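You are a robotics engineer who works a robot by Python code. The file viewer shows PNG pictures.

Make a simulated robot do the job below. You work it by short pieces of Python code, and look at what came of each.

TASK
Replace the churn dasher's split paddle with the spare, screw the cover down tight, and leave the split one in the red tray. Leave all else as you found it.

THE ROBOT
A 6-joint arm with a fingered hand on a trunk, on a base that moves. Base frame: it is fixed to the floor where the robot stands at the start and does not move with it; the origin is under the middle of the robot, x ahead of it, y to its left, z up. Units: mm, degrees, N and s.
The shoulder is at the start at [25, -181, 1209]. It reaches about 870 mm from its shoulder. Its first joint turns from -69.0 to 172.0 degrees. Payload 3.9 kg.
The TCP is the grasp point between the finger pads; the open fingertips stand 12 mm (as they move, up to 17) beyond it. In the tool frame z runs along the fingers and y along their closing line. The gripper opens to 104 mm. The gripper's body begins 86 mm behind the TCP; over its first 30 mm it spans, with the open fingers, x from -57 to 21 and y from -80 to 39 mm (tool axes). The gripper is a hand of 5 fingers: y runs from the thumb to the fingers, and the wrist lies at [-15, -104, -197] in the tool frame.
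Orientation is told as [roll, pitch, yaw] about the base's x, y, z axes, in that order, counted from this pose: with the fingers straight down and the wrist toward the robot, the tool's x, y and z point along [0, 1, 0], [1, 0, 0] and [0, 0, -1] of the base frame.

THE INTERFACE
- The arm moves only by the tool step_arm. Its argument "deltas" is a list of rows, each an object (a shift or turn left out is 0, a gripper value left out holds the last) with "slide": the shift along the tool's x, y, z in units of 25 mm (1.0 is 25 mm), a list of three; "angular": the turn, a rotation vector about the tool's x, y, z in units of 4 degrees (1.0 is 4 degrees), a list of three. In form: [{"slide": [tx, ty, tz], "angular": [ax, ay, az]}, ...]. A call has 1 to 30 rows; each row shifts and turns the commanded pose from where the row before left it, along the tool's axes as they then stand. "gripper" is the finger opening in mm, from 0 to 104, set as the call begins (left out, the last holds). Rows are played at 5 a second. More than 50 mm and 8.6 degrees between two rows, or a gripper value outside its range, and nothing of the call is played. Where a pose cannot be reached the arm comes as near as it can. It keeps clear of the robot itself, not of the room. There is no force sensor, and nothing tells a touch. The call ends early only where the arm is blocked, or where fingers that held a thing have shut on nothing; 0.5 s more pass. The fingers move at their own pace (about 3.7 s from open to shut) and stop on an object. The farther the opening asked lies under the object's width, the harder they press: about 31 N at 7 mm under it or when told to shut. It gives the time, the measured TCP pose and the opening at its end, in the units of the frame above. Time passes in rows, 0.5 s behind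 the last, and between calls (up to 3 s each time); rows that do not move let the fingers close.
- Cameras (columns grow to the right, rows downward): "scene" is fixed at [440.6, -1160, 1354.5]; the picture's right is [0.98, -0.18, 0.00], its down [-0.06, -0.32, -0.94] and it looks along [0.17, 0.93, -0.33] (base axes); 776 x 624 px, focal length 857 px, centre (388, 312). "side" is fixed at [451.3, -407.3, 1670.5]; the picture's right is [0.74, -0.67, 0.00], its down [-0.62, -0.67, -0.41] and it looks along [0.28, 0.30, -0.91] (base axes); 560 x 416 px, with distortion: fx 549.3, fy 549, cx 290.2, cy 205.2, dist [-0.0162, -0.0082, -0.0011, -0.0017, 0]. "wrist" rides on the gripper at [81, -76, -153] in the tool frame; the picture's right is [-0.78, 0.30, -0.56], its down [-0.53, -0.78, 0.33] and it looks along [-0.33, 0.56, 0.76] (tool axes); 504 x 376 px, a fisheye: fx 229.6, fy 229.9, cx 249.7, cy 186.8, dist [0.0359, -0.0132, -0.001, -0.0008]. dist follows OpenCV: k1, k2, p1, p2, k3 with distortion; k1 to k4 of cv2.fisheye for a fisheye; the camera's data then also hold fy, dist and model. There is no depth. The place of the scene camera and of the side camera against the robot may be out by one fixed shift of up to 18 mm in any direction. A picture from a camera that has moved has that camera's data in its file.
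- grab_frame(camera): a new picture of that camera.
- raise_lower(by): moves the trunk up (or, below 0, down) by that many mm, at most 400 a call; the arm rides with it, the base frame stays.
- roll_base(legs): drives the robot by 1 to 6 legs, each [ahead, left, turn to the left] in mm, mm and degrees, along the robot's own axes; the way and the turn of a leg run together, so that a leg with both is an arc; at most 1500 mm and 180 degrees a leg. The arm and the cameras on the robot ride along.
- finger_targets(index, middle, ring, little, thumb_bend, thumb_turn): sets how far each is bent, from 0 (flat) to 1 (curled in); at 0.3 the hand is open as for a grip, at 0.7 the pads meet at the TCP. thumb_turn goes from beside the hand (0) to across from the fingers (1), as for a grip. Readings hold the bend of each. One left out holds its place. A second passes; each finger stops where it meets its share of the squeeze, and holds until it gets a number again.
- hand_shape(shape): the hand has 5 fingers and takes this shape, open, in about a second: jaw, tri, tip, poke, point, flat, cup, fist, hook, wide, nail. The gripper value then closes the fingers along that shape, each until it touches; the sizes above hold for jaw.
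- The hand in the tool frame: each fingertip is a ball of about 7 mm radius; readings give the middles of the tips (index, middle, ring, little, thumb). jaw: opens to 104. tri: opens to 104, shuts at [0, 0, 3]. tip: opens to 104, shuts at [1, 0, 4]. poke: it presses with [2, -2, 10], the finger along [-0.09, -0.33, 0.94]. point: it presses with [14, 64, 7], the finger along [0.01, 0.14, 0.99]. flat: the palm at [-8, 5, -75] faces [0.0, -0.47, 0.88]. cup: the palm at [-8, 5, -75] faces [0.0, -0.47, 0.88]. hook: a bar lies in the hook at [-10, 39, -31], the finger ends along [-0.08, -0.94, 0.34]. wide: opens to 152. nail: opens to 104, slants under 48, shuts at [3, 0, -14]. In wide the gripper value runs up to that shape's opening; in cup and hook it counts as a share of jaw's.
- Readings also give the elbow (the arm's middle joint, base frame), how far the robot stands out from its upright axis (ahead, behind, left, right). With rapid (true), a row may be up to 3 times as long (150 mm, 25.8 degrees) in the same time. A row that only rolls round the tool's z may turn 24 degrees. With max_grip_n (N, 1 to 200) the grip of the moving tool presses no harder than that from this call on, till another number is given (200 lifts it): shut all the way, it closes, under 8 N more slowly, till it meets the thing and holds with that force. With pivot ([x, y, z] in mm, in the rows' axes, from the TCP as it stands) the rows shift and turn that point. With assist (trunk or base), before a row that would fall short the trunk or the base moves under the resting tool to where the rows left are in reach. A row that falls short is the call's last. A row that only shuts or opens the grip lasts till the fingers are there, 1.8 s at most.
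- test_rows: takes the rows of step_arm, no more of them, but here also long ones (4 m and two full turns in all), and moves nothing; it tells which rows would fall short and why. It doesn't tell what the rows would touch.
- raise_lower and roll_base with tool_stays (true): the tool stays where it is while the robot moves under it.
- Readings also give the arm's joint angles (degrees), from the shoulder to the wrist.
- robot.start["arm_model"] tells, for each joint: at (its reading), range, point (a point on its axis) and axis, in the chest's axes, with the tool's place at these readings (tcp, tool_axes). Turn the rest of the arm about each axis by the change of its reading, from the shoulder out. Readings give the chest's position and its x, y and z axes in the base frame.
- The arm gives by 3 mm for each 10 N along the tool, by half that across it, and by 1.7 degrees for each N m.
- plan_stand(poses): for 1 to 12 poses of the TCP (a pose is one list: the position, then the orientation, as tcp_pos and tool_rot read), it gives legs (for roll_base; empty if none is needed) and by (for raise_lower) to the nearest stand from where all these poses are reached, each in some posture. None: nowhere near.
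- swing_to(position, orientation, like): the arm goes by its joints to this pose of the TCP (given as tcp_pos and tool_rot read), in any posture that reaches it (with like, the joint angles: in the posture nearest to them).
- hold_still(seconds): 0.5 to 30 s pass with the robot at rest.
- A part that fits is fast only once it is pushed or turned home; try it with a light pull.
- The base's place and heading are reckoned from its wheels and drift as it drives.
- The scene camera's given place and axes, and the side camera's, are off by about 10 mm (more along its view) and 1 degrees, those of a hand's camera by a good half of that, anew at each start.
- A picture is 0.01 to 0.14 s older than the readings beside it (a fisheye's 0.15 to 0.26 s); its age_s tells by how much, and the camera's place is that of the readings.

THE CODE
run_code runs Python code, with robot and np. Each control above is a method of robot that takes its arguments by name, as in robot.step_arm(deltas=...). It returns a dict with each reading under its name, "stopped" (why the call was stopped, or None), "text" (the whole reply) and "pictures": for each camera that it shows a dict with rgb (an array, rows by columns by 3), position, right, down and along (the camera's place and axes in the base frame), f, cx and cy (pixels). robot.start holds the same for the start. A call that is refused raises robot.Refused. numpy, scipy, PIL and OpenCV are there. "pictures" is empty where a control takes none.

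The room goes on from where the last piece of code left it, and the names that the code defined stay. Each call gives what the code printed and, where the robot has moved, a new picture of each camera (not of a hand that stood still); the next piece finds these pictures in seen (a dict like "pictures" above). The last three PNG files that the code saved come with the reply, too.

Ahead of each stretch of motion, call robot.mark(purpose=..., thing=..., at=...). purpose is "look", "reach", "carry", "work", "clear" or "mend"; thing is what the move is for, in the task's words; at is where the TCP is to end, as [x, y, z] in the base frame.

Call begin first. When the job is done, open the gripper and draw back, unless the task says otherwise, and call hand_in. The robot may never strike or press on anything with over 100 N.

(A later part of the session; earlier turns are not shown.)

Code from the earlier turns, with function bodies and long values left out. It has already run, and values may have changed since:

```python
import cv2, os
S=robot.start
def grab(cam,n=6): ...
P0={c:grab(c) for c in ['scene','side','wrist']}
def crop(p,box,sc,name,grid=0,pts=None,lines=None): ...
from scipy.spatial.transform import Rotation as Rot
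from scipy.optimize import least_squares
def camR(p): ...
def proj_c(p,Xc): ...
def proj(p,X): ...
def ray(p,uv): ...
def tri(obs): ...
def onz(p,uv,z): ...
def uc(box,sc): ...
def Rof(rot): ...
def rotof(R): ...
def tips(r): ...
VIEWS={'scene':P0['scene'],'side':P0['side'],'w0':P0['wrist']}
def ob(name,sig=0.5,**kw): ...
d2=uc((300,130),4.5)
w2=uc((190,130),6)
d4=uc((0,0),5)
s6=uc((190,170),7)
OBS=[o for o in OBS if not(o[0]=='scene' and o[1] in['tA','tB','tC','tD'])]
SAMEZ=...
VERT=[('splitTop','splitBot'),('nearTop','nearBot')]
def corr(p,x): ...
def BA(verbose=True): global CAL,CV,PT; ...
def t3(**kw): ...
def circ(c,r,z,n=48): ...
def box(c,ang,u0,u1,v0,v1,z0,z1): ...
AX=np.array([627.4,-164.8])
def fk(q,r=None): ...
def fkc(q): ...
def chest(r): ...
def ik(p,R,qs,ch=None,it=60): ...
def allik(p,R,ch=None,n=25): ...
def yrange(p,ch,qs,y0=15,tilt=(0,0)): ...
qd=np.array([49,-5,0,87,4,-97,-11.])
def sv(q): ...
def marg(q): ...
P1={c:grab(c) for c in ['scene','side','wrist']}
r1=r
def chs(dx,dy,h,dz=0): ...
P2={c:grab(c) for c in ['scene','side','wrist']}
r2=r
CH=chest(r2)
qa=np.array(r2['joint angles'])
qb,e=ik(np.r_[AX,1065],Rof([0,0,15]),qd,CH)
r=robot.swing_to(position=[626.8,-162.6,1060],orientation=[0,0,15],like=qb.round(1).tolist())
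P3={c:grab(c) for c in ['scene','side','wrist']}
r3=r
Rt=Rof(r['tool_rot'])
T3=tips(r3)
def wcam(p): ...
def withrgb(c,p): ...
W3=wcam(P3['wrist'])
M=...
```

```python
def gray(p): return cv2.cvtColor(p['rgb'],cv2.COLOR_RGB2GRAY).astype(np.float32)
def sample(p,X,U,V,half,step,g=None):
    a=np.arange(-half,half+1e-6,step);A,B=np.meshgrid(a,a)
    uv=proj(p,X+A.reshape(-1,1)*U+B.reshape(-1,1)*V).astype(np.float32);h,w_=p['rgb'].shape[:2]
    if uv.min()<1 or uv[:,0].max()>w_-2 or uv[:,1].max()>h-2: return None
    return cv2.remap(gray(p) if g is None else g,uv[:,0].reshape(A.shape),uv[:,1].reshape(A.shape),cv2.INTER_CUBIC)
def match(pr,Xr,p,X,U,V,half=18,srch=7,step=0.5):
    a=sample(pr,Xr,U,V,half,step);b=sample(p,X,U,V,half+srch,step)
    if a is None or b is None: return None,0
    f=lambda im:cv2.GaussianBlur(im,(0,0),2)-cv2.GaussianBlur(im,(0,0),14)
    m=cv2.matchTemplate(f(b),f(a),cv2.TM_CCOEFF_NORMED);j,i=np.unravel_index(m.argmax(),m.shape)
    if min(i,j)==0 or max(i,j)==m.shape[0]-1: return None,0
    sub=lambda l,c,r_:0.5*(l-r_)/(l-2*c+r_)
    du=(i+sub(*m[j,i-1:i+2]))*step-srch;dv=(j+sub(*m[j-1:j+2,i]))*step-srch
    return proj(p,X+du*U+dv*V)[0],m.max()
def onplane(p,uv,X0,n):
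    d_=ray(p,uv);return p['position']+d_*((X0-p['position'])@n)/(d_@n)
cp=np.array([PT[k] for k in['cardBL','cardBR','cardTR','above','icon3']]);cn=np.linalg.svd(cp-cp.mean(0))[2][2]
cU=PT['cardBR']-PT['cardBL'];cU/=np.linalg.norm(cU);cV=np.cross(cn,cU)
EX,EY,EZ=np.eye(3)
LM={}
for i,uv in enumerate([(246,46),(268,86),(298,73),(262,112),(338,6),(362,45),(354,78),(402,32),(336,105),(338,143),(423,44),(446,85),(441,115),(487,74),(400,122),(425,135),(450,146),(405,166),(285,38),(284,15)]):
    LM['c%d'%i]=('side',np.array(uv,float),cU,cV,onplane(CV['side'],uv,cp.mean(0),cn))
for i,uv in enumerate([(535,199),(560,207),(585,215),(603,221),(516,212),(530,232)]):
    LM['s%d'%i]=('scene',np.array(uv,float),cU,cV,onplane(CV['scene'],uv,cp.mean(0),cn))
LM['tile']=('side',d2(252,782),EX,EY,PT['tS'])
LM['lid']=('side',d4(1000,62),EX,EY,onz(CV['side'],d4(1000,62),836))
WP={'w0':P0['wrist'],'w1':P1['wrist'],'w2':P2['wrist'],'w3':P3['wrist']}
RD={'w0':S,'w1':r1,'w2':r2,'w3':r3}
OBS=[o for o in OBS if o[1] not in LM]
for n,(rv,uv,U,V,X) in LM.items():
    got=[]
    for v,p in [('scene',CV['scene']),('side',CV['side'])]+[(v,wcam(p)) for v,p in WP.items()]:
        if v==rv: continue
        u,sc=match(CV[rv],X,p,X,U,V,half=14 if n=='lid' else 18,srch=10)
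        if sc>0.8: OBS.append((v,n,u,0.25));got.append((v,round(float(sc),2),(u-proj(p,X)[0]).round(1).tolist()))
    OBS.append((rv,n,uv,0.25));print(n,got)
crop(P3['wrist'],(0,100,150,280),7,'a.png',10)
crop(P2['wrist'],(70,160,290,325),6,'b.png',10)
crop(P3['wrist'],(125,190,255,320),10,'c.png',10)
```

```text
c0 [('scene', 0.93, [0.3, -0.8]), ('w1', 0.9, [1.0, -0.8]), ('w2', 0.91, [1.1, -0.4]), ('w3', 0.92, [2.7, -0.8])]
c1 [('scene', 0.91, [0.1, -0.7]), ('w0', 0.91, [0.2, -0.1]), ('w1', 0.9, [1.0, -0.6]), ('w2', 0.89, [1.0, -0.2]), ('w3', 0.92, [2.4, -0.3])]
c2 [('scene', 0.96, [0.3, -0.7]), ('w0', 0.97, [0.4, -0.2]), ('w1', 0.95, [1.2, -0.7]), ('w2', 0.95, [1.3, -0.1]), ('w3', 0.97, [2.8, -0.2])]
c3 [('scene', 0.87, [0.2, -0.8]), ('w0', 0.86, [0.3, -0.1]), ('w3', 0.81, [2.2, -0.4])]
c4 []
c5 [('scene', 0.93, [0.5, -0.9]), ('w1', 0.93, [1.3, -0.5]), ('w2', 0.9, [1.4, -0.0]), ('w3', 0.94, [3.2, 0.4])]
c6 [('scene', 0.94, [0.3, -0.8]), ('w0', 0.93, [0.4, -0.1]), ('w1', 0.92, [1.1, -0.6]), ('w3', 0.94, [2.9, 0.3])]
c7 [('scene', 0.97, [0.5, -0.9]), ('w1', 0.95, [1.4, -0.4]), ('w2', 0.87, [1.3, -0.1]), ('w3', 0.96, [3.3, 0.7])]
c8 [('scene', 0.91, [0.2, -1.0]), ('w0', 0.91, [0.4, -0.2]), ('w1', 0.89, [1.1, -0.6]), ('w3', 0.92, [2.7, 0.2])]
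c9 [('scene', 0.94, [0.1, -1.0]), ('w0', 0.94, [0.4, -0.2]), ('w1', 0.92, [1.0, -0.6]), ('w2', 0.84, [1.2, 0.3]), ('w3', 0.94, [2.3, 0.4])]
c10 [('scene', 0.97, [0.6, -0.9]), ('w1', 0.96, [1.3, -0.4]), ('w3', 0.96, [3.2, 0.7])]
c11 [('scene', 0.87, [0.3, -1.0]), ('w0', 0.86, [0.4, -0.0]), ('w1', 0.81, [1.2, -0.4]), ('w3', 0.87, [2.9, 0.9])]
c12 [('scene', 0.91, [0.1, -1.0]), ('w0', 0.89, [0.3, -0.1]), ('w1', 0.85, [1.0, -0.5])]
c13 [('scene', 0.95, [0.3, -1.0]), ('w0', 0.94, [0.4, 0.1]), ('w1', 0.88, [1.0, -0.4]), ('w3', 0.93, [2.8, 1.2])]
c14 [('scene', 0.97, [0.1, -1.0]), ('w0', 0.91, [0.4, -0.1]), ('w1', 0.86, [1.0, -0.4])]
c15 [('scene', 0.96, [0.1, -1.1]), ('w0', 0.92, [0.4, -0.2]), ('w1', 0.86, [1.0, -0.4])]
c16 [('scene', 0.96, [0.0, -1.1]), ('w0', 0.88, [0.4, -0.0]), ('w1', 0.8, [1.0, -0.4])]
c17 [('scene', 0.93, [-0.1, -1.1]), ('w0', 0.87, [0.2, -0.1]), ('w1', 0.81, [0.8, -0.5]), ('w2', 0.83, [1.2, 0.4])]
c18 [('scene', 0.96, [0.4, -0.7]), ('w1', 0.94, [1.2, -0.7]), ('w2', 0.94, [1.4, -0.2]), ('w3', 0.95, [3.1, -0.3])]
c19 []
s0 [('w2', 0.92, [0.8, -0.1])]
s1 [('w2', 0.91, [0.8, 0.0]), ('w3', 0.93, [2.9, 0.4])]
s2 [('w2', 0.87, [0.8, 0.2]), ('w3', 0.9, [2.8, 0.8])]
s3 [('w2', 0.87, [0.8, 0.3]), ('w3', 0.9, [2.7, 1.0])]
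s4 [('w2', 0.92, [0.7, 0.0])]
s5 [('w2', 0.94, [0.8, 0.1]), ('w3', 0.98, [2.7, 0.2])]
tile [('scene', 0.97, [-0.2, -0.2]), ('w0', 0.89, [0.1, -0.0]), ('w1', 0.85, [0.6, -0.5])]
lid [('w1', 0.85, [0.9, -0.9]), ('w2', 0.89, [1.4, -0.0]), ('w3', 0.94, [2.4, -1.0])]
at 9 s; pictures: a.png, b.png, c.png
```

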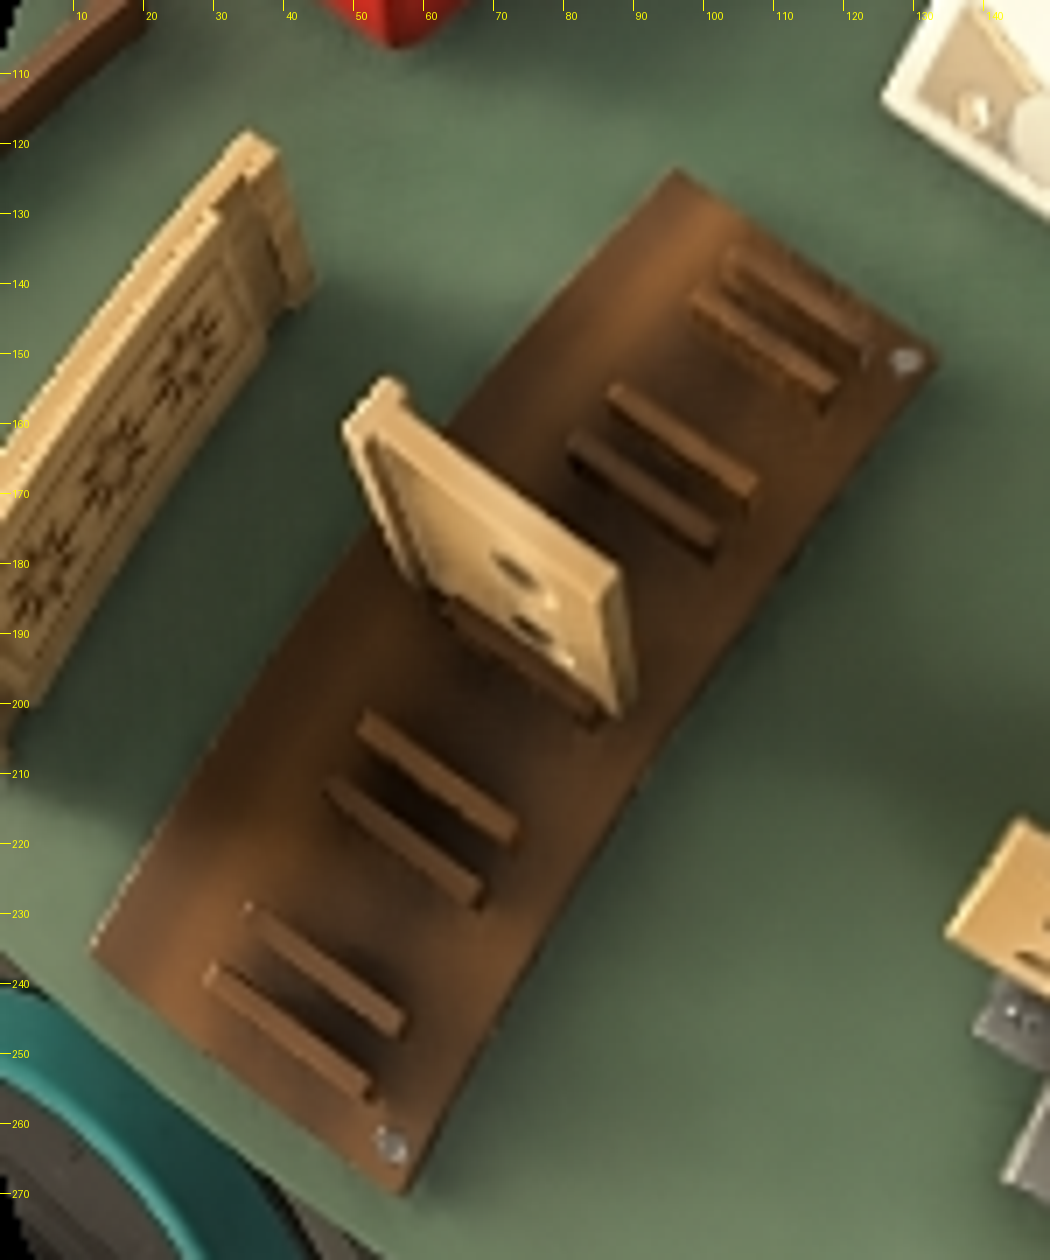

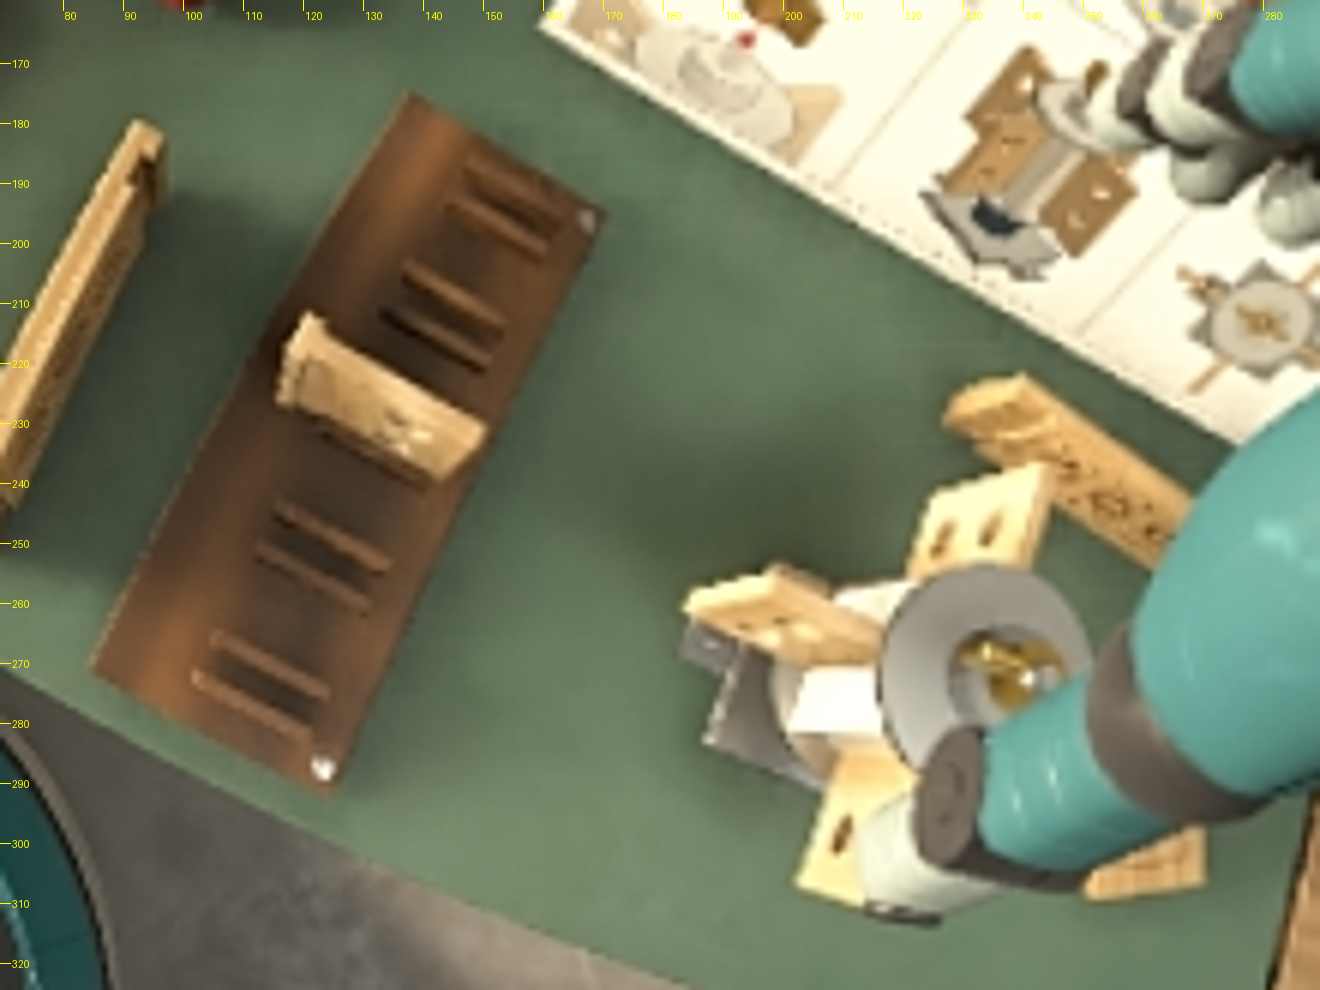

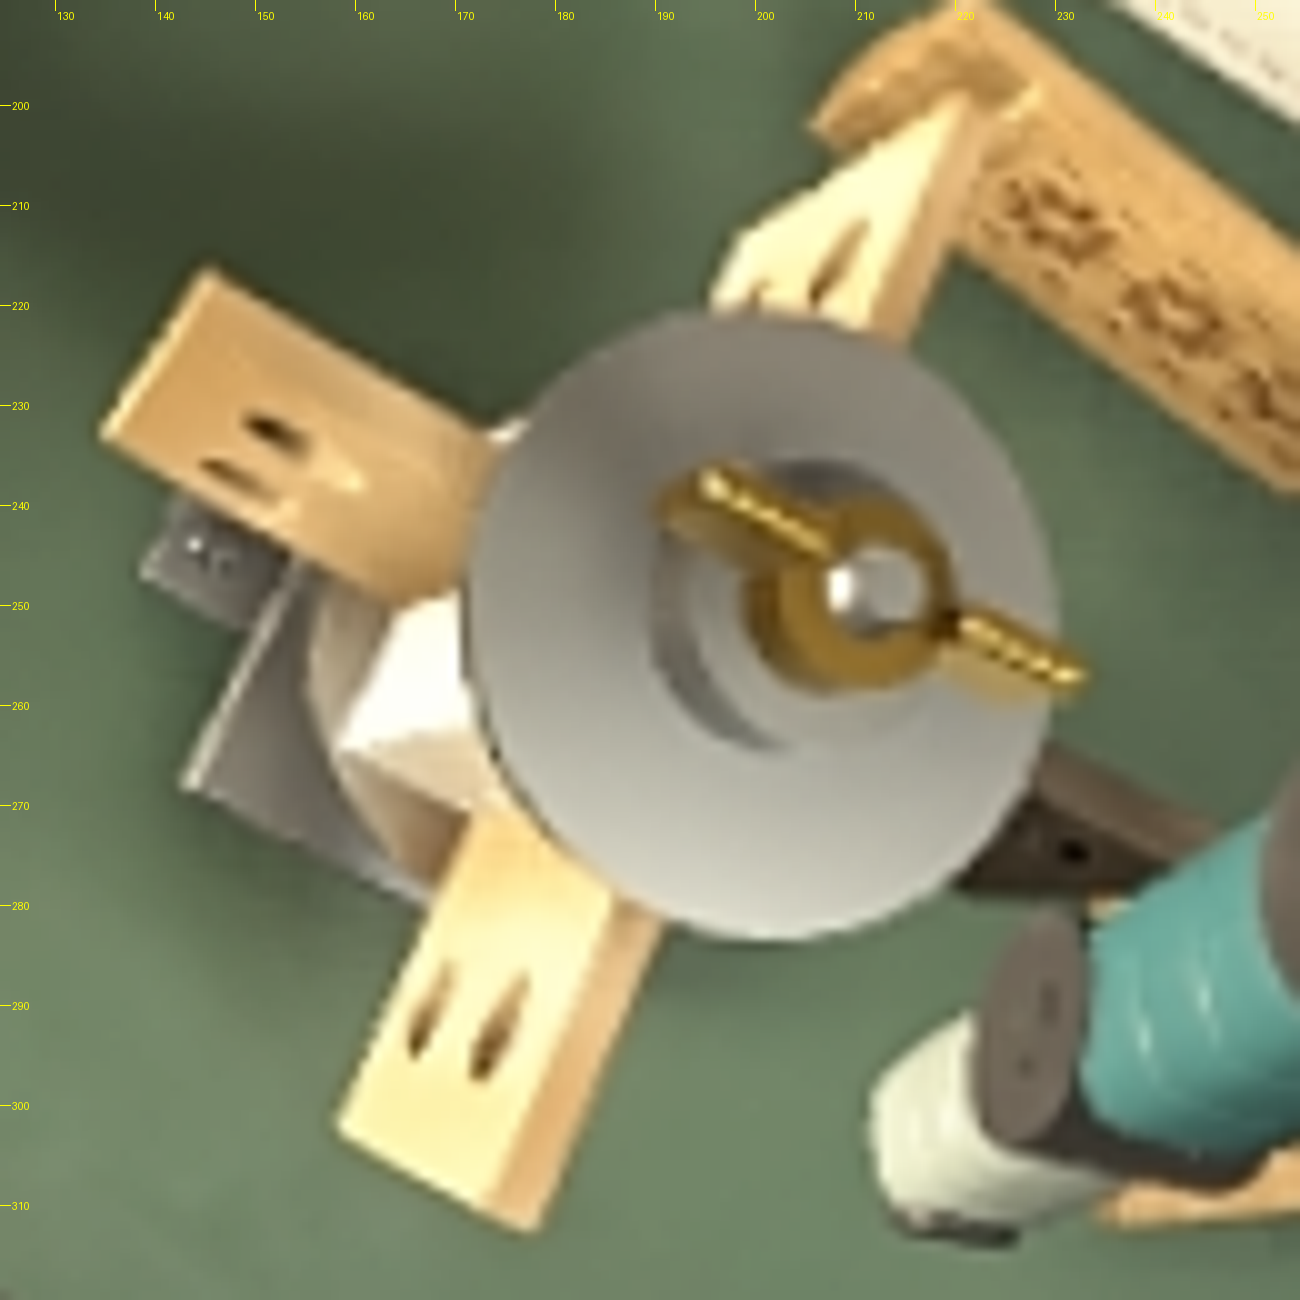

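```python
a3=uc((0,100),7);b2=uc((70,160),6);c3=uc((125,190),10);s7=uc((330,195),8);d7=uc((70,10),7)
ob('rackA',w3=a3(403,1197),w2=b2(330,799));ob('rackB',w3=a3(90,950),w2=b2(88,668));ob('rackC',w3=a3(674,166),w2=b2(409,89));ob('rackD',w3=a3(941,352),w2=b2(607,211))
ob('rackS1',w3=a3(391,1145),w2=b2(322,767));ob('rackS2',w3=a3(906,360),w2=b2(586,220));ob('cardBL',w3=a3(881,98),w2=b2(536,25))
ob('spTipT',w3=a3(609,583),w2=b2(482,438));ob('spRootT',w3=a3(364,401),w2=b2(298,332))
ob('star2',w3=a3(112,461));ob('star3',w3=a3(186,357))
ob('stud',w3=c3(885,582));ob('nearTop',w3=c3(514,1224));ob('farTop',w3=c3(977,98),w2=b2(1044,466));ob('leftTop',w3=c3(195,284),w2=b2(776,574))
ob('cardBR',w3=uc((125,140),7)(1107,567))
ob('tC',w3=uc((125,140),7)(963,1192),w2=b2(1206,884));ob('tD',w3=uc((125,140),7)(778,1207),w2=b2(1090,899))
FT=[('w0','scene',4,s6(200,1000),1.0),('w0','scene',2,s6(1030,978),1.0),
    ('w0','w',0,w2(408,292),1.0),('w0','w',1,w2(485,348),1.0),('w0','w',2,w2(574,388),1.0),('w0','w',4,w2(185,1042),1.2),
    ('w3','scene',4,s7(140,575),.7),('w3','scene',1,s7(858,503),.7),('w3','scene',0,s7(802,470),.9),('w3','scene',3,s7(548,178),1.5),
    ('w2','side',4,d7(250,852),1.2),('w2','side',2,d7(905,381),1.2),('w2','side',1,d7(826,350),1.2),('w2','side',3,d7(968,360),1.5)]
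CT0=np.array([82,-77.5,-152.2]);CR0=Rof(S['tool_rot']).T@camR(P0['wrist'])
def rv(v): return cv2.Rodrigues(np.radians(np.array(v,float)))[0]
def mkcam(p,pos,R): q=dict(p);q['position']=pos;q['right'],q['down'],q['along']=R.T;return q
def tool_from_reading(v):
    r=RD[v];p=WP[v];Ra=Rof(r['tool_rot']);Rb=camR(p)@CR0.T
    return (np.array(r['tcp_pos'])+p['position']-Rb@CT0)/2,Rot.from_matrix([Ra,Rb]).mean().as_matrix()
def BA2(verbose=True):
    global CAL,PT,CV,TP,CT,CR
    for v in WP: VIEWS[v]=WP[v]
    names=sorted({o[1] for o in OBS if sum(1 for q in OBS if q[1]==o[1])>1}); ix={n:i for i,n in enumerate(names)}
    wv=list(WP);T0={v:tool_from_reading(v) for v in wv}
    X0=np.array([PT[k] if k in PT else LM[k][4] if k in LM else tri([(VIEWS[v],uv) for v,n,uv,sg in OBS if n==k])[0] for k in names])
    n0=21+6*len(wv)
    def cams(x):
        C={'scene':corr(VIEWS['scene'],x[:6]),'side':corr(VIEWS['side'],x[6:12])};TP={}
        ct=CT0+x[12:15];cr=CR0@rv(x[15:18])
        for i,v in enumerate(wv):
            e=x[21+6*i:27+6*i];p,R=T0[v];p=p+e[:3];R=rv(e[3:])@R
            if v in('w0','w1'): Z=rv([0,0,x[20]]);p=Z@p+[x[18],x[19],0];R=Z@R
            TP[v]=(p,R);C[v]=mkcam(WP[v],p+R@ct,R@cr)
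        return C,TP,ct,cr
    G={v:[o for o in OBS if o[0]==v and o[1] in ix] for v in VIEWS}
    G={v:([ix[o[1]] for o in g],np.array([o[2] for o in g]),np.array([o[3] for o in g])[:,None]) for v,g in G.items() if g}
    def res(x):
        C,TP,_,_=cams(x);X=x[n0:].reshape(-1,3);r=[]
        for v,(ii,uv,sg) in G.items(): r.append(((proj(C[v],X[ii])-uv)/sg).ravel())
        for v,c,k,uv,sg in FT: r.append((proj(C[v if c=='w' else c],TP[v][0]+TP[v][1]@RD[v]['fingertips'][k])[0]-uv)/sg)
        for g in SAMEZ:
            z=X[[ix[n] for n in g if n in ix],2]; r.append((z-z.mean())/0.3)
        for a,b in VERT: r.append((X[ix[a],:2]-X[ix[b],:2])/0.8)
        r.append(x[:6]/[11,11,14,.7,.7,.7]);r.append(x[6:12]/[11,11,14,.7,.7,.7]);r.append(x[12:18]/[4,4,4,.4,.4,.4]);r.append(x[18:21]/[2,2,.2])
        r.append(x[21:n0]/np.tile([.8,.8,.6,.12,.12,.12],len(wv)))
        return np.concatenate(r)
    sol=least_squares(res,np.r_[np.zeros(n0),X0.ravel()],loss='soft_l1',f_scale=2.5,x_scale='jac',max_nfev=40)
    x=sol.x;CV,TP,CT,CR=cams(x);PT={n:x[n0:].reshape(-1,3)[i] for n,i in ix.items()}
    sd=np.sqrt(np.diag(np.linalg.inv(sol.jac.T@sol.jac)))
    print('cost',sol.cost,x[:21],sd[:21])
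    for i,v in enumerate(wv): print(v,TP[v][0],rotof(TP[v][1]),'reading',RD[v]['tcp_pos'],RD[v]['tool_rot'])
    if verbose:
        for n in names:
            if n not in LM or n in('lid','tile'): print(n,PT[n],sd[n0:].reshape(-1,3)[ix[n]],' '.join('%s:%.1f'%(v,np.linalg.norm(proj(CV[v],PT[n])[0]-uv)) for v,m,uv,sg in OBS if m==n))
        for v,c,k,uv,sg in FT: print(v,c,k,proj(CV[v if c=='w' else c],TP[v][0]+TP[v][1]@RD[v]['fingertips'][k])[0]-uv)
BA2()
```

```text
cost 60.43168087603847 [-1.69 10.94 -4.68  0.01 -0.01  0.96  5.14  3.19 13.06  0.1  -0.05  0.24 -1.21  2.95 -3.84  0.31  0.2   0.31  0.05  0.66 -0.16] [3.95 2.34 3.92 0.13 0.21 0.15 2.18 1.84 2.28 0.15 0.17 0.2  0.74 0.75 0.81 0.16 0.16 0.18 1.16 1.38 0.1 ]
w0 [ 476.   -324.42 1065.67] [ 0.2   0.06 -0.26] reading [476.9, -322.9, 1065.3] [0.2, 0.1, 0.0]
w1 [ 475.48 -325.03 1183.9 ] [ 0.33  0.03 -0.17] reading [476.3, -325.3, 1184.0] [0.3, 0.1, 0.0]
w2 [ 576.01  -51.31 1185.38] [ 0.1  -0.01 12.94] reading [575.4, -51.1, 1185.4] [0.1, 0.0, 13.0]
w3 [ 627.64 -161.06 1060.21] [ 0.26  0.04 14.96] reading [628.4, -161.3, 1060.6] [0.2, 0.0, 14.9]
above [ 872.9  -225.38  881.29] [1.41 1.42 1.38] scene:0.1 side:0.2 w0:0.3
baseC [ 600.48 -213.04  827.31] [1.17 1.33 1.58] scene:0.4 side:0.3 w0:0.6
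cardBL [756.41  98.46 823.87] [1.6  1.74 1.62] side:0.2 w0:0.4 w3:0.3 w2:0.3
cardBR [ 862.5  -306.94  823.91] [1.58 1.58 1.58] scene:0.2 side:0.2 w0:0.7 w3:0.2
cardTR [1006.15 -268.96 1084.96] [2.6  2.9  1.76] scene:0.1 w0:0.1
farTop [ 704.12 -145.26  949.45] [1.01 1.   0.96] scene:0.0 side:0.2 w0:0.7 w3:0.5 w2:1.1
frA [577.94 360.16 836.79] [2.23 2.8  2.09] scene:0.2 side:0.2
frB [426.64 231.04 836.79] [1.91 2.38 2.08] scene:0.0 side:0.0
icon3 [ 978.41 -251.36 1047.98] [2.09 2.29 1.51] scene:0.0 w0:0.0
leftTop [608.67 -89.14 949.52] [0.91 0.96 0.96] scene:0.8 side:0.7 w0:0.6 w3:0.3 w2:1.5
lid [851.63 282.33 842.81] [2.51 2.52 2.53] w1:0.1 w2:0.1 w3:0.1 side:0.1
nearBot [ 551.57 -185.99  870.2 ] [1.   1.09 1.25] scene:0.3 side:0.4 w0:0.1
nearTop [ 551.3  -186.47  949.51] [0.9  0.97 0.94] scene:0.3 side:0.6 w0:0.5 w3:0.5
rackA [477.51 -40.91 825.53] [1.22 1.23 1.46] scene:0.3 side:0.4 w0:0.2 w3:0.2 w2:0.5
rackB [453.85  50.63 825.53] [1.41 1.45 1.48] scene:0.4 side:0.2 w3:0.2 w2:0.1
rackC [694.17 113.69 825.51] [1.63 1.54 1.5 ] side:0.1 w0:0.1 w3:0.2 w2:0.3
rackD [717.88  22.75 825.5 ] [1.52 1.32 1.49] side:0.3 w0:0.3 w3:0.3 w2:0.2
rackS1 [483.34 -31.62 827.58] [1.22 1.25 1.51] scene:0.1 side:0.1 w0:0.5 w3:0.2 w2:0.1
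rackS2 [707.52  26.89 827.62] [1.51 1.34 1.55] side:0.4 w0:0.2 w3:0.1 w2:0.1
screwR [ 641.08 -214.96  827.67] [1.2  1.38 1.62] scene:0.5 side:0.5 w0:0.9
slot1 [ 772.26 -510.94  824.05] [1.98 2.15 1.83] scene:0.3 side:0.5
slot2 [ 782.19 -545.16  824.04] [2.07 2.2  1.83] scene:0.1 side:0.1
spRootT [577.85  65.31 905.68] [1.21 1.31 1.44] scene:0.1 side:0.1 w0:0.4 w3:0.2 w2:0.1
spTipT [594.67   1.81 906.46] [1.09 1.15 1.36] scene:0.5 side:0.8 w0:0.4 w3:0.2 w2:0.4
splitBot [ 647.56 -241.3   870.19] [1.08 1.13 1.25] scene:0.2 side:0.6 w0:0.7
splitTop [ 647.72 -241.29  949.59] [1.02 1.08 0.95] scene:0.3 side:0.4 w0:0.6
star2 [525.9  122.56 853.78] [1.49 1.9  1.87] scene:0.4 side:1.3 w3:0.7
star3 [554.76 133.4  853.46] [1.49 1.83 1.88] scene:0.0 side:0.1 w3:0.1
stud [ 627.31 -166.02  987.67] [0.9  0.91 1.01] scene:1.2 side:0.3 w0:0.8 w3:0.5
tA [ 677.93 -279.27  830.38] [1.21 1.31 1.29] side:0.3 w0:0.5 scene:0.3
tB [ 712.94 -327.49  830.45] [1.32 1.39 1.3 ] side:0.1 w0:0.4 scene:0.1
tC [ 659.27 -367.19  830.37] [1.32 1.39 1.29] side:0.5 w0:0.2 scene:0.4 w3:0.2 w2:0.2
tD [ 623.75 -318.42  830.16] [1.22 1.3  1.29] side:0.3 w0:1.4 scene:0.8 w3:0.1 w2:0.9
tS [ 669.06 -322.72  830.61] [1.2  1.27 1.28] scene:0.3 side:0.2 w0:0.1
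tabC [ 570.14 -452.19  820.09] [1.76 2.34 1.99] scene:0.2 w0:0.5
tile [ 668.79 -322.95  831.18] [1.19 1.24 1.28] scene:0.0 w0:0.1 w1:0.1 side:0.1
w0 scene 4 [ 0.42 -1.  ]
w0 scene 2 [-0.07  1.05]
w0 w 0 [ 0.82 -0.97]
w0 w 1 [ 0.39 -0.79]
w0 w 2 [0.14 1.01]
w0 w 4 [ 0.42 -1.28]
w3 scene 4 [-0.34  0.2 ]
w3 scene 1 [-0.69  0.04]
w3 scene 0 [-0.35  0.65]
w3 scene 3 [-0.53 -0.92]
w2 side 4 [ 0.14 -0.04]
w2 side 2 [0.79 1.4 ]
w2 side 1 [0.59 0.25]
w2 side 3 [-1.84 -0.96]
at 9 s; pictures: none, as the robot has not moved
```

```python
AX=np.array([627.9,-165.6])
CUR=[TP['w3'][0].copy(),TP['w3'][1].copy()]
def rows_for(poses,start=None):
    p,R=start or CUR;rows=[]
    for pn,Rn in poses:
        rows.append({'slide':(R.T@(pn-p)/25).tolist(),'angular':(Rot.from_matrix(R.T@Rn).as_rotvec(degrees=True)/4).tolist()});p,R=pn,Rn
    return rows
def line(p1,rot1,n,start=None,ease=True):
    p,R=start or CUR;R1=Rof(rot1) if np.ndim(rot1)==1 else rot1;p1=np.array(p1,float);w_=Rot.from_matrix(R1@R.T).as_rotvec()
    s_=np.arange(1,n+1)/n
    if ease and n>2: s_=s_-0.6*np.sin(2*np.pi*s_)/(2*np.pi)
    return [(p+(p1-p)*a,Rot.from_rotvec(w_*a).as_matrix()@R) for a in s_]
def show(r): print({k:r.get(k) for k in ['stopped','t','tcp_pos','tool_rot','finger_gap','joint angles']},'\n tips',[r['fingertips'][i] for i in(0,1,4)],'\n cmd',CUR[0],rotof(CUR[1]))
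def play(poses,grip=None,quiet=False,**kw):
    global last
    rows=rows_for(poses)
    if grip is not None: kw['gripper']=grip
    r=robot.step_arm(deltas=rows,**kw);last=r
    if r['stopped']: print('STOPPED',r['text']);CUR[:]=[np.array(r['tcp_pos']),Rof(r['tool_rot'])];raise RuntimeError('stopped')
    CUR[:]=[poses[-1][0].copy(),poses[-1][1].copy()]
    if not quiet: show(r)
    return r
REF={n:(CV[LM[n][0]],PT[n],LM[n][2],LM[n][3],18) for n in LM if n in PT}
for n in ['rackS1','rackS2','rackB','rackC']: REF[n]=(CV['w3'],PT[n],EX,EY,12)
REF['cardBR']=(CV['side'],PT['cardBR'],cU,cV,14);REF['cardBL']=(CV['w3'],PT['cardBL'],cU,cV,14)
REF['slot']=(CV['side'],(PT['slot1']+PT['slot2'])/2,EX,EY,24);REF['tabC']=(CV['w0'],PT['tabC']+[14,0,0],EX,EY,20)
def loc(r,p,verbose=True):
    Ra=Rof(r['tool_rot']);Rb=camR(p)@CR0.T
    p0=(np.array(r['tcp_pos'])+p['position']-Rb@CT0)/2;R_0=Rot.from_matrix([Ra,Rb]).mean().as_matrix()
    def cam(x): R=rv(x[3:])@R_0;return mkcam(p,p0+x[:3]+R@CT,R@CR),p0+x[:3],R
    c0=cam(np.zeros(6))[0];Xs=[];us=[]
    for n,(pr,X,U,V,h) in REF.items():
        u,sc=match(pr,X,c0,X,U,V,half=h,srch=9)
        if sc>0.82: Xs.append(X);us.append(u)
    f=lambda x:np.r_[((proj(cam(x)[0],np.array(Xs))-us)/0.25).ravel() if Xs else [],x/[.8,.8,.6,.12,.12,.12]]
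    so=least_squares(f,np.zeros(6),loss='soft_l1',f_scale=1.5);c,pp,R=cam(so.x)
    if verbose: print(' seen pose',pp,rotof(R),'n',len(Xs),'rms %.2f'%(np.sqrt(np.mean(so.fun[:-6]**2))*.25 if Xs else 0))
    return c,pp,R
def look(n=6):
    global W,SC,SD,HP,HR
    W,HP,HR=loc(last,grab('wrist',n));SC=withrgb(CV['scene'],grab('scene',n));SD=withrgb(CV['side'],grab('side',n))
def around(c,X,half,name,M=None,pts=None,size=1000):
    u=proj(c,X)[0].round().astype(int)
    bx=(int(u[0]-half),int(u[1]-half),int(u[0]+half),int(u[1]+half));sc=size/(2*half)
    crop(c,bx,sc,name,10,pts=None if pts is None else proj(c,pts),lines=None if M is None else [proj(c,L) for L in M])
    return uc(bx,sc)
def htips(): return (HP+np.array(last['fingertips'])@HR.T)[[0,1,4]]
robot.mark(purpose='reach',thing="churn dasher's wing nut",at=[628,-165,990])
r=play(line([*AX,990],[0,0,15],9),grip=36)
look()
around(W,np.r_[AX,980],50,'a.png',pts=htips());around(SC,np.r_[AX,985],50,'b.png',pts=htips());around(SD,np.r_[AX,980],50,'c.png',pts=htips())
```

```text
{'stopped': None, 't': 11.5, 'tcp_pos': [625.6, -166.8, 989.9], 'tool_rot': [-0.1, 0.2, 14.9], 'finger_gap': 37.3, 'joint angles': [14.2, 42.8, 0.0, 97.7, 41.9, -73.0, 3.5]} 
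 tips [[8.8, 25.0, 4.4], [-9.3, 24.3, 4.1], [0.2, -25.8, 2.6]] 
 cmd [ 627.9 -165.6  990. ] [ 0.  0. 15.]
 seen pose [ 627.31 -164.75  991.82] [-0.1   0.16 14.91] n 22 rms 0.68
at 11 s; pictures: scene, wrist, side, a.png, b.png, c.png
```

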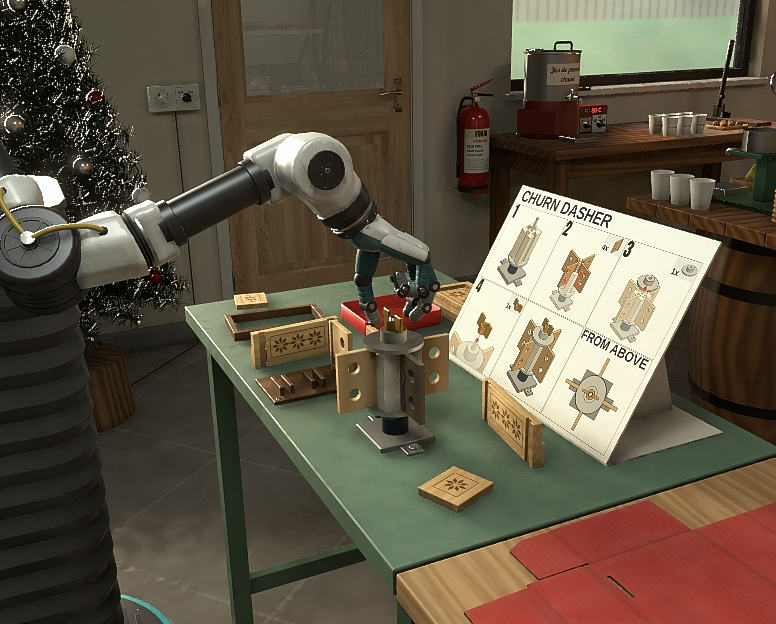

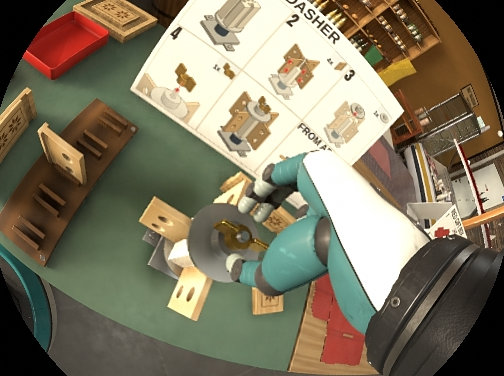

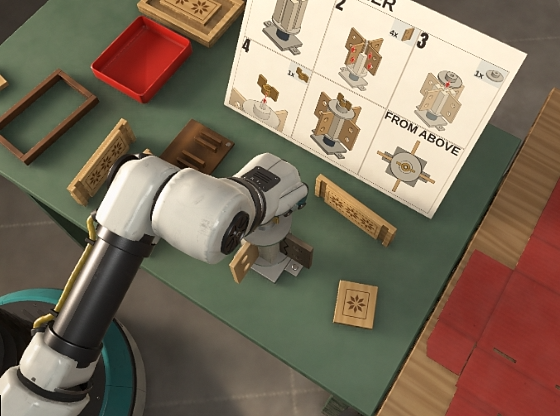

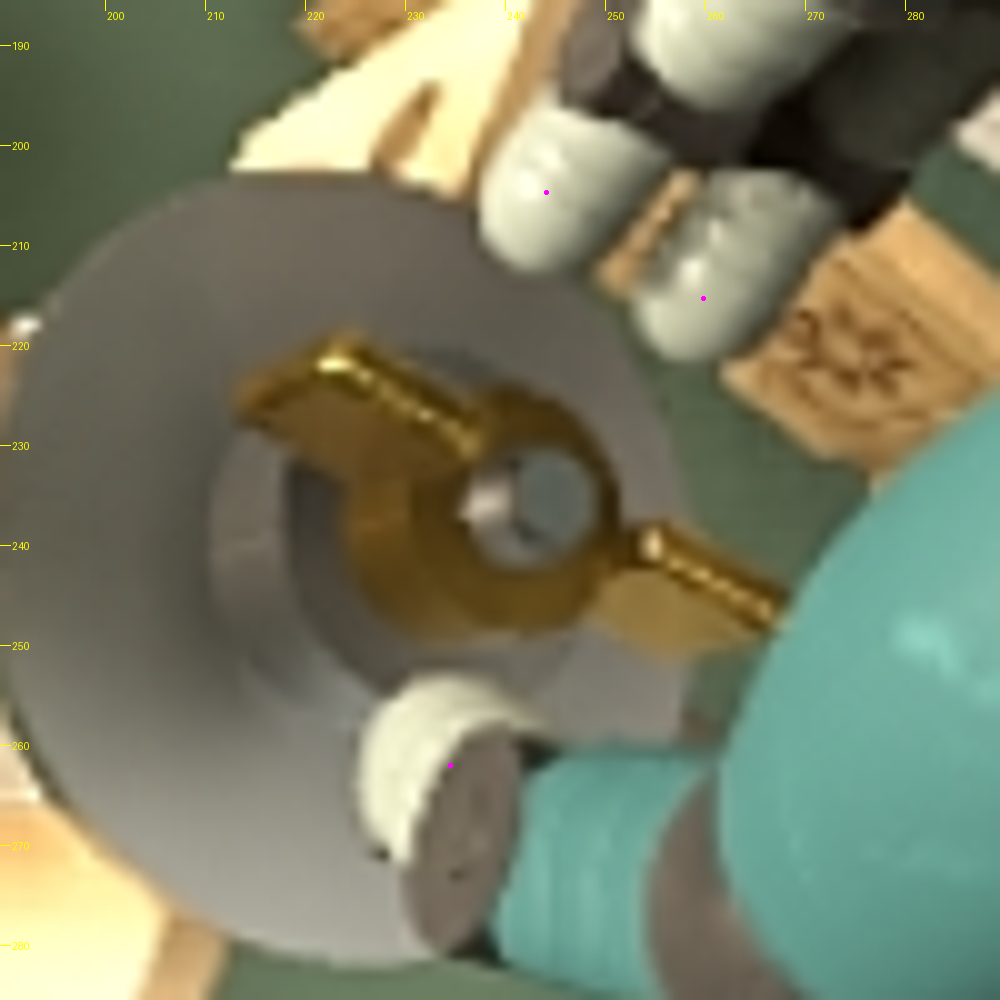

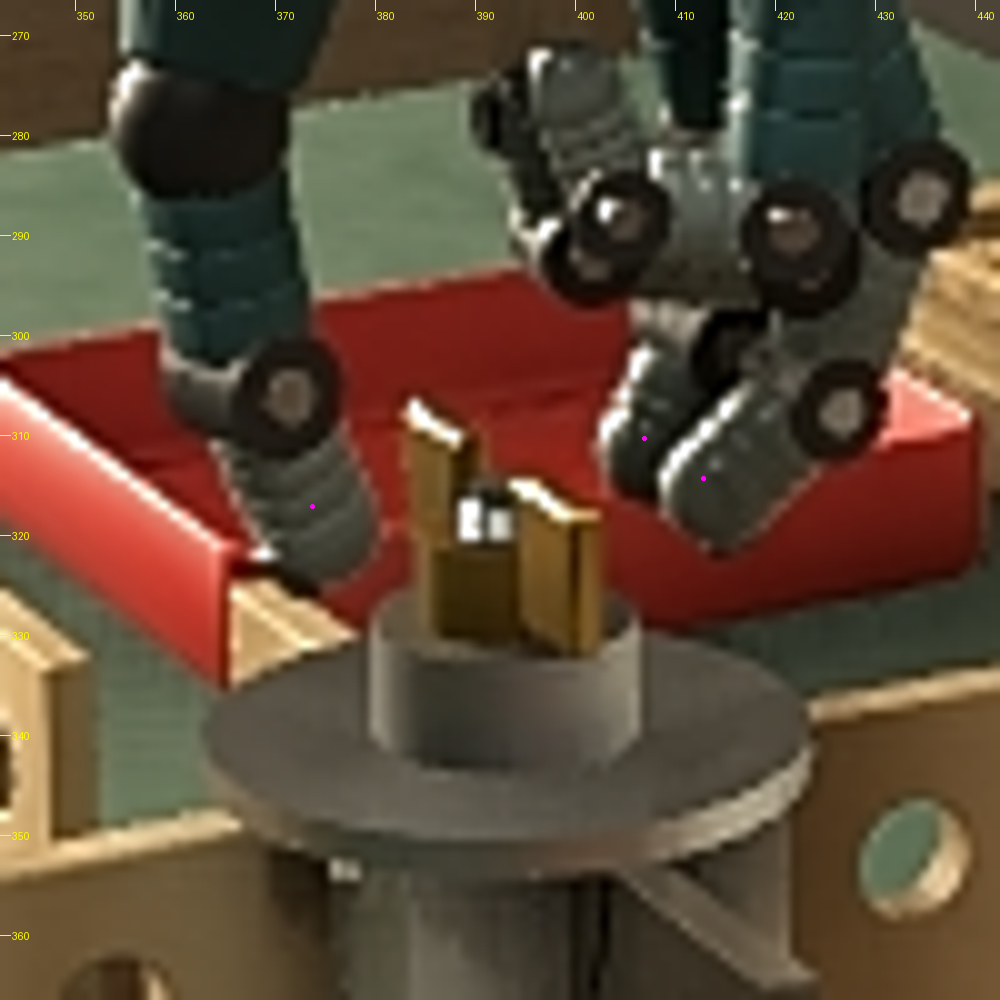

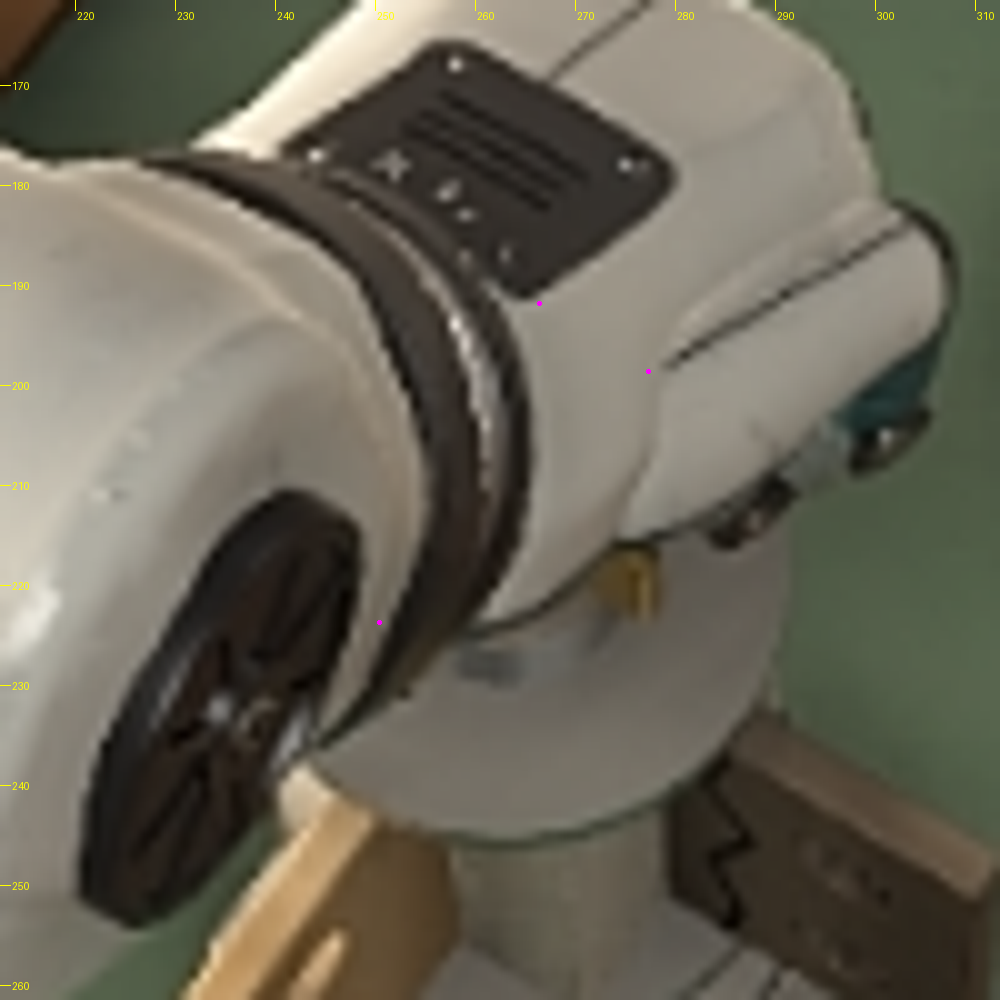

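```python
def addview(v):
    WP[v]=dict(seen['wrist']);WP[v]['rgb']=W['rgb'];RD[v]=last
    for n,(pr,X,U,V,h) in REF.items():
        if n in PT and n!='tabC':
            u,sc=match(pr,X,W,X,U,V,half=h,srch=6)
            if sc>0.82: OBS.append((v,n,u,0.25 if n in LM else .4))
def relm():
    for n,(pr,X,U,V,h) in list(REF.items()):
        if n in LM: REF[n]=(CV[LM[n][0]],PT[n],U,V,h)
    for n in ['rackS1','rackS2','rackB','rackC']: REF[n]=(CV['w3'],PT[n],EX,EY,12)
    REF['cardBR']=(CV['side'],PT['cardBR'],cU,cV,14);REF['cardBL']=(CV['w3'],PT['cardBL'],cU,cV,14)
    REF['slot']=(CV['side'],(PT['slot1']+PT['slot2'])/2,EX,EY,24);REF.pop('tabC',None)
addview('w4')
fa=around(W,np.r_[AX,980],50,'a.png');fb=around(SC,np.r_[AX,985],50,'b.png')
ob('stud',0.3,w4=fa(553,492))
FT+=[('w4','w',0,fa(540,208),.8),('w4','w',1,fa(694,299),.8),('w4','scene',1,fb(715,492),.8),('w4','scene',0,fb(653,447),.8),('w4','scene',4,fb(315,520),.8)]
BA2(False);relm();print(PT['stud'],np.mean([PT[k] for k in SAMEZ[0]],0))
robot.mark(purpose='reach',thing="churn dasher's wing nut",at=[628,-165.6,982.5])
play(line([*AX,982.7],[0,0,15],2))
def hold(n=1): return [(CUR[0].copy(),CUR[1].copy())]*n
play(hold(),grip=0)
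look()
around(W,np.r_[AX,980],50,'a.png',pts=htips());around(SC,np.r_[AX,985],50,'b.png',pts=htips())
```

```text
cost 70.67043615875158 [-3.41 10.31 -8.01 -0.06  0.05  1.05  5.23  2.98 11.13 -0.01 -0.04  0.33 -0.68  3.07 -4.85  0.2   0.21  0.29 -0.76  0.19 -0.21] [3.87 2.27 3.41 0.12 0.2  0.14 2.14 1.81 2.08 0.14 0.17 0.19 0.65 0.66 0.73 0.15 0.15 0.18 1.11 1.33 0.1 ]
w0 [ 474.78 -325.38 1065.63] [ 0.18  0.09 -0.31] reading [476.9, -322.9, 1065.3] [0.2, 0.1, 0.0]
w1 [ 474.37 -325.94 1183.9 ] [ 0.32  0.03 -0.21] reading [476.3, -325.3, 1184.0] [0.3, 0.1, 0.0]
w2 [ 575.78  -51.56 1185.18] [ 0.09  0.05 12.89] reading [575.4, -51.1, 1185.4] [0.1, 0.0, 13.0]
w3 [ 627.12 -161.81 1059.79] [ 0.25  0.11 14.9 ] reading [628.4, -161.3, 1060.6] [0.2, 0.0, 14.9]
w4 [ 626.83 -166.    990.37] [-0.03  0.08 14.93] reading [625.6, -166.8, 989.9] [-0.1, 0.2, 14.9]
[ 626.82 -166.8   987.44] [ 627.17 -166.41  949.16]
{'stopped': None, 't': 12.2, 'tcp_pos': [627.5, -166.9, 983.1], 'tool_rot': [-0.1, 0.2, 14.9], 'finger_gap': 37.3, 'joint angles': [14.1, 42.3, 0.0, 96.9, 41.6, -72.3, 2.8]} 
 tips [[8.8, 25.0, 4.4], [-9.3, 24.3, 4.1], [0.2, -25.8, 2.6]] 
 cmd [ 627.9 -165.6  982.7] [ 0.  0. 15.]
{'stopped': None, 't': 14.4, 'tcp_pos': [627.5, -166.8, 983.1], 'tool_rot': [-0.1, 0.2, 14.9], 'finger_gap': 11.9, 'joint angles': [14.1, 42.3, 0.0, 97.0, 41.6, -72.3, 2.8]} 
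 tips [[9.5, 10.8, 4.2], [-10.1, 9.8, 3.2], [-0.3, -16.9, 2.1]] 
 cmd [ 627.9 -165.6  982.7] [ 0.  0. 15.]
 seen pose [ 627.62 -166.41  983.52] [-0.03  0.24 14.94] n 22 rms 0.07
at 14 s; pictures: scene, wrist, side, a.png, b.png
```

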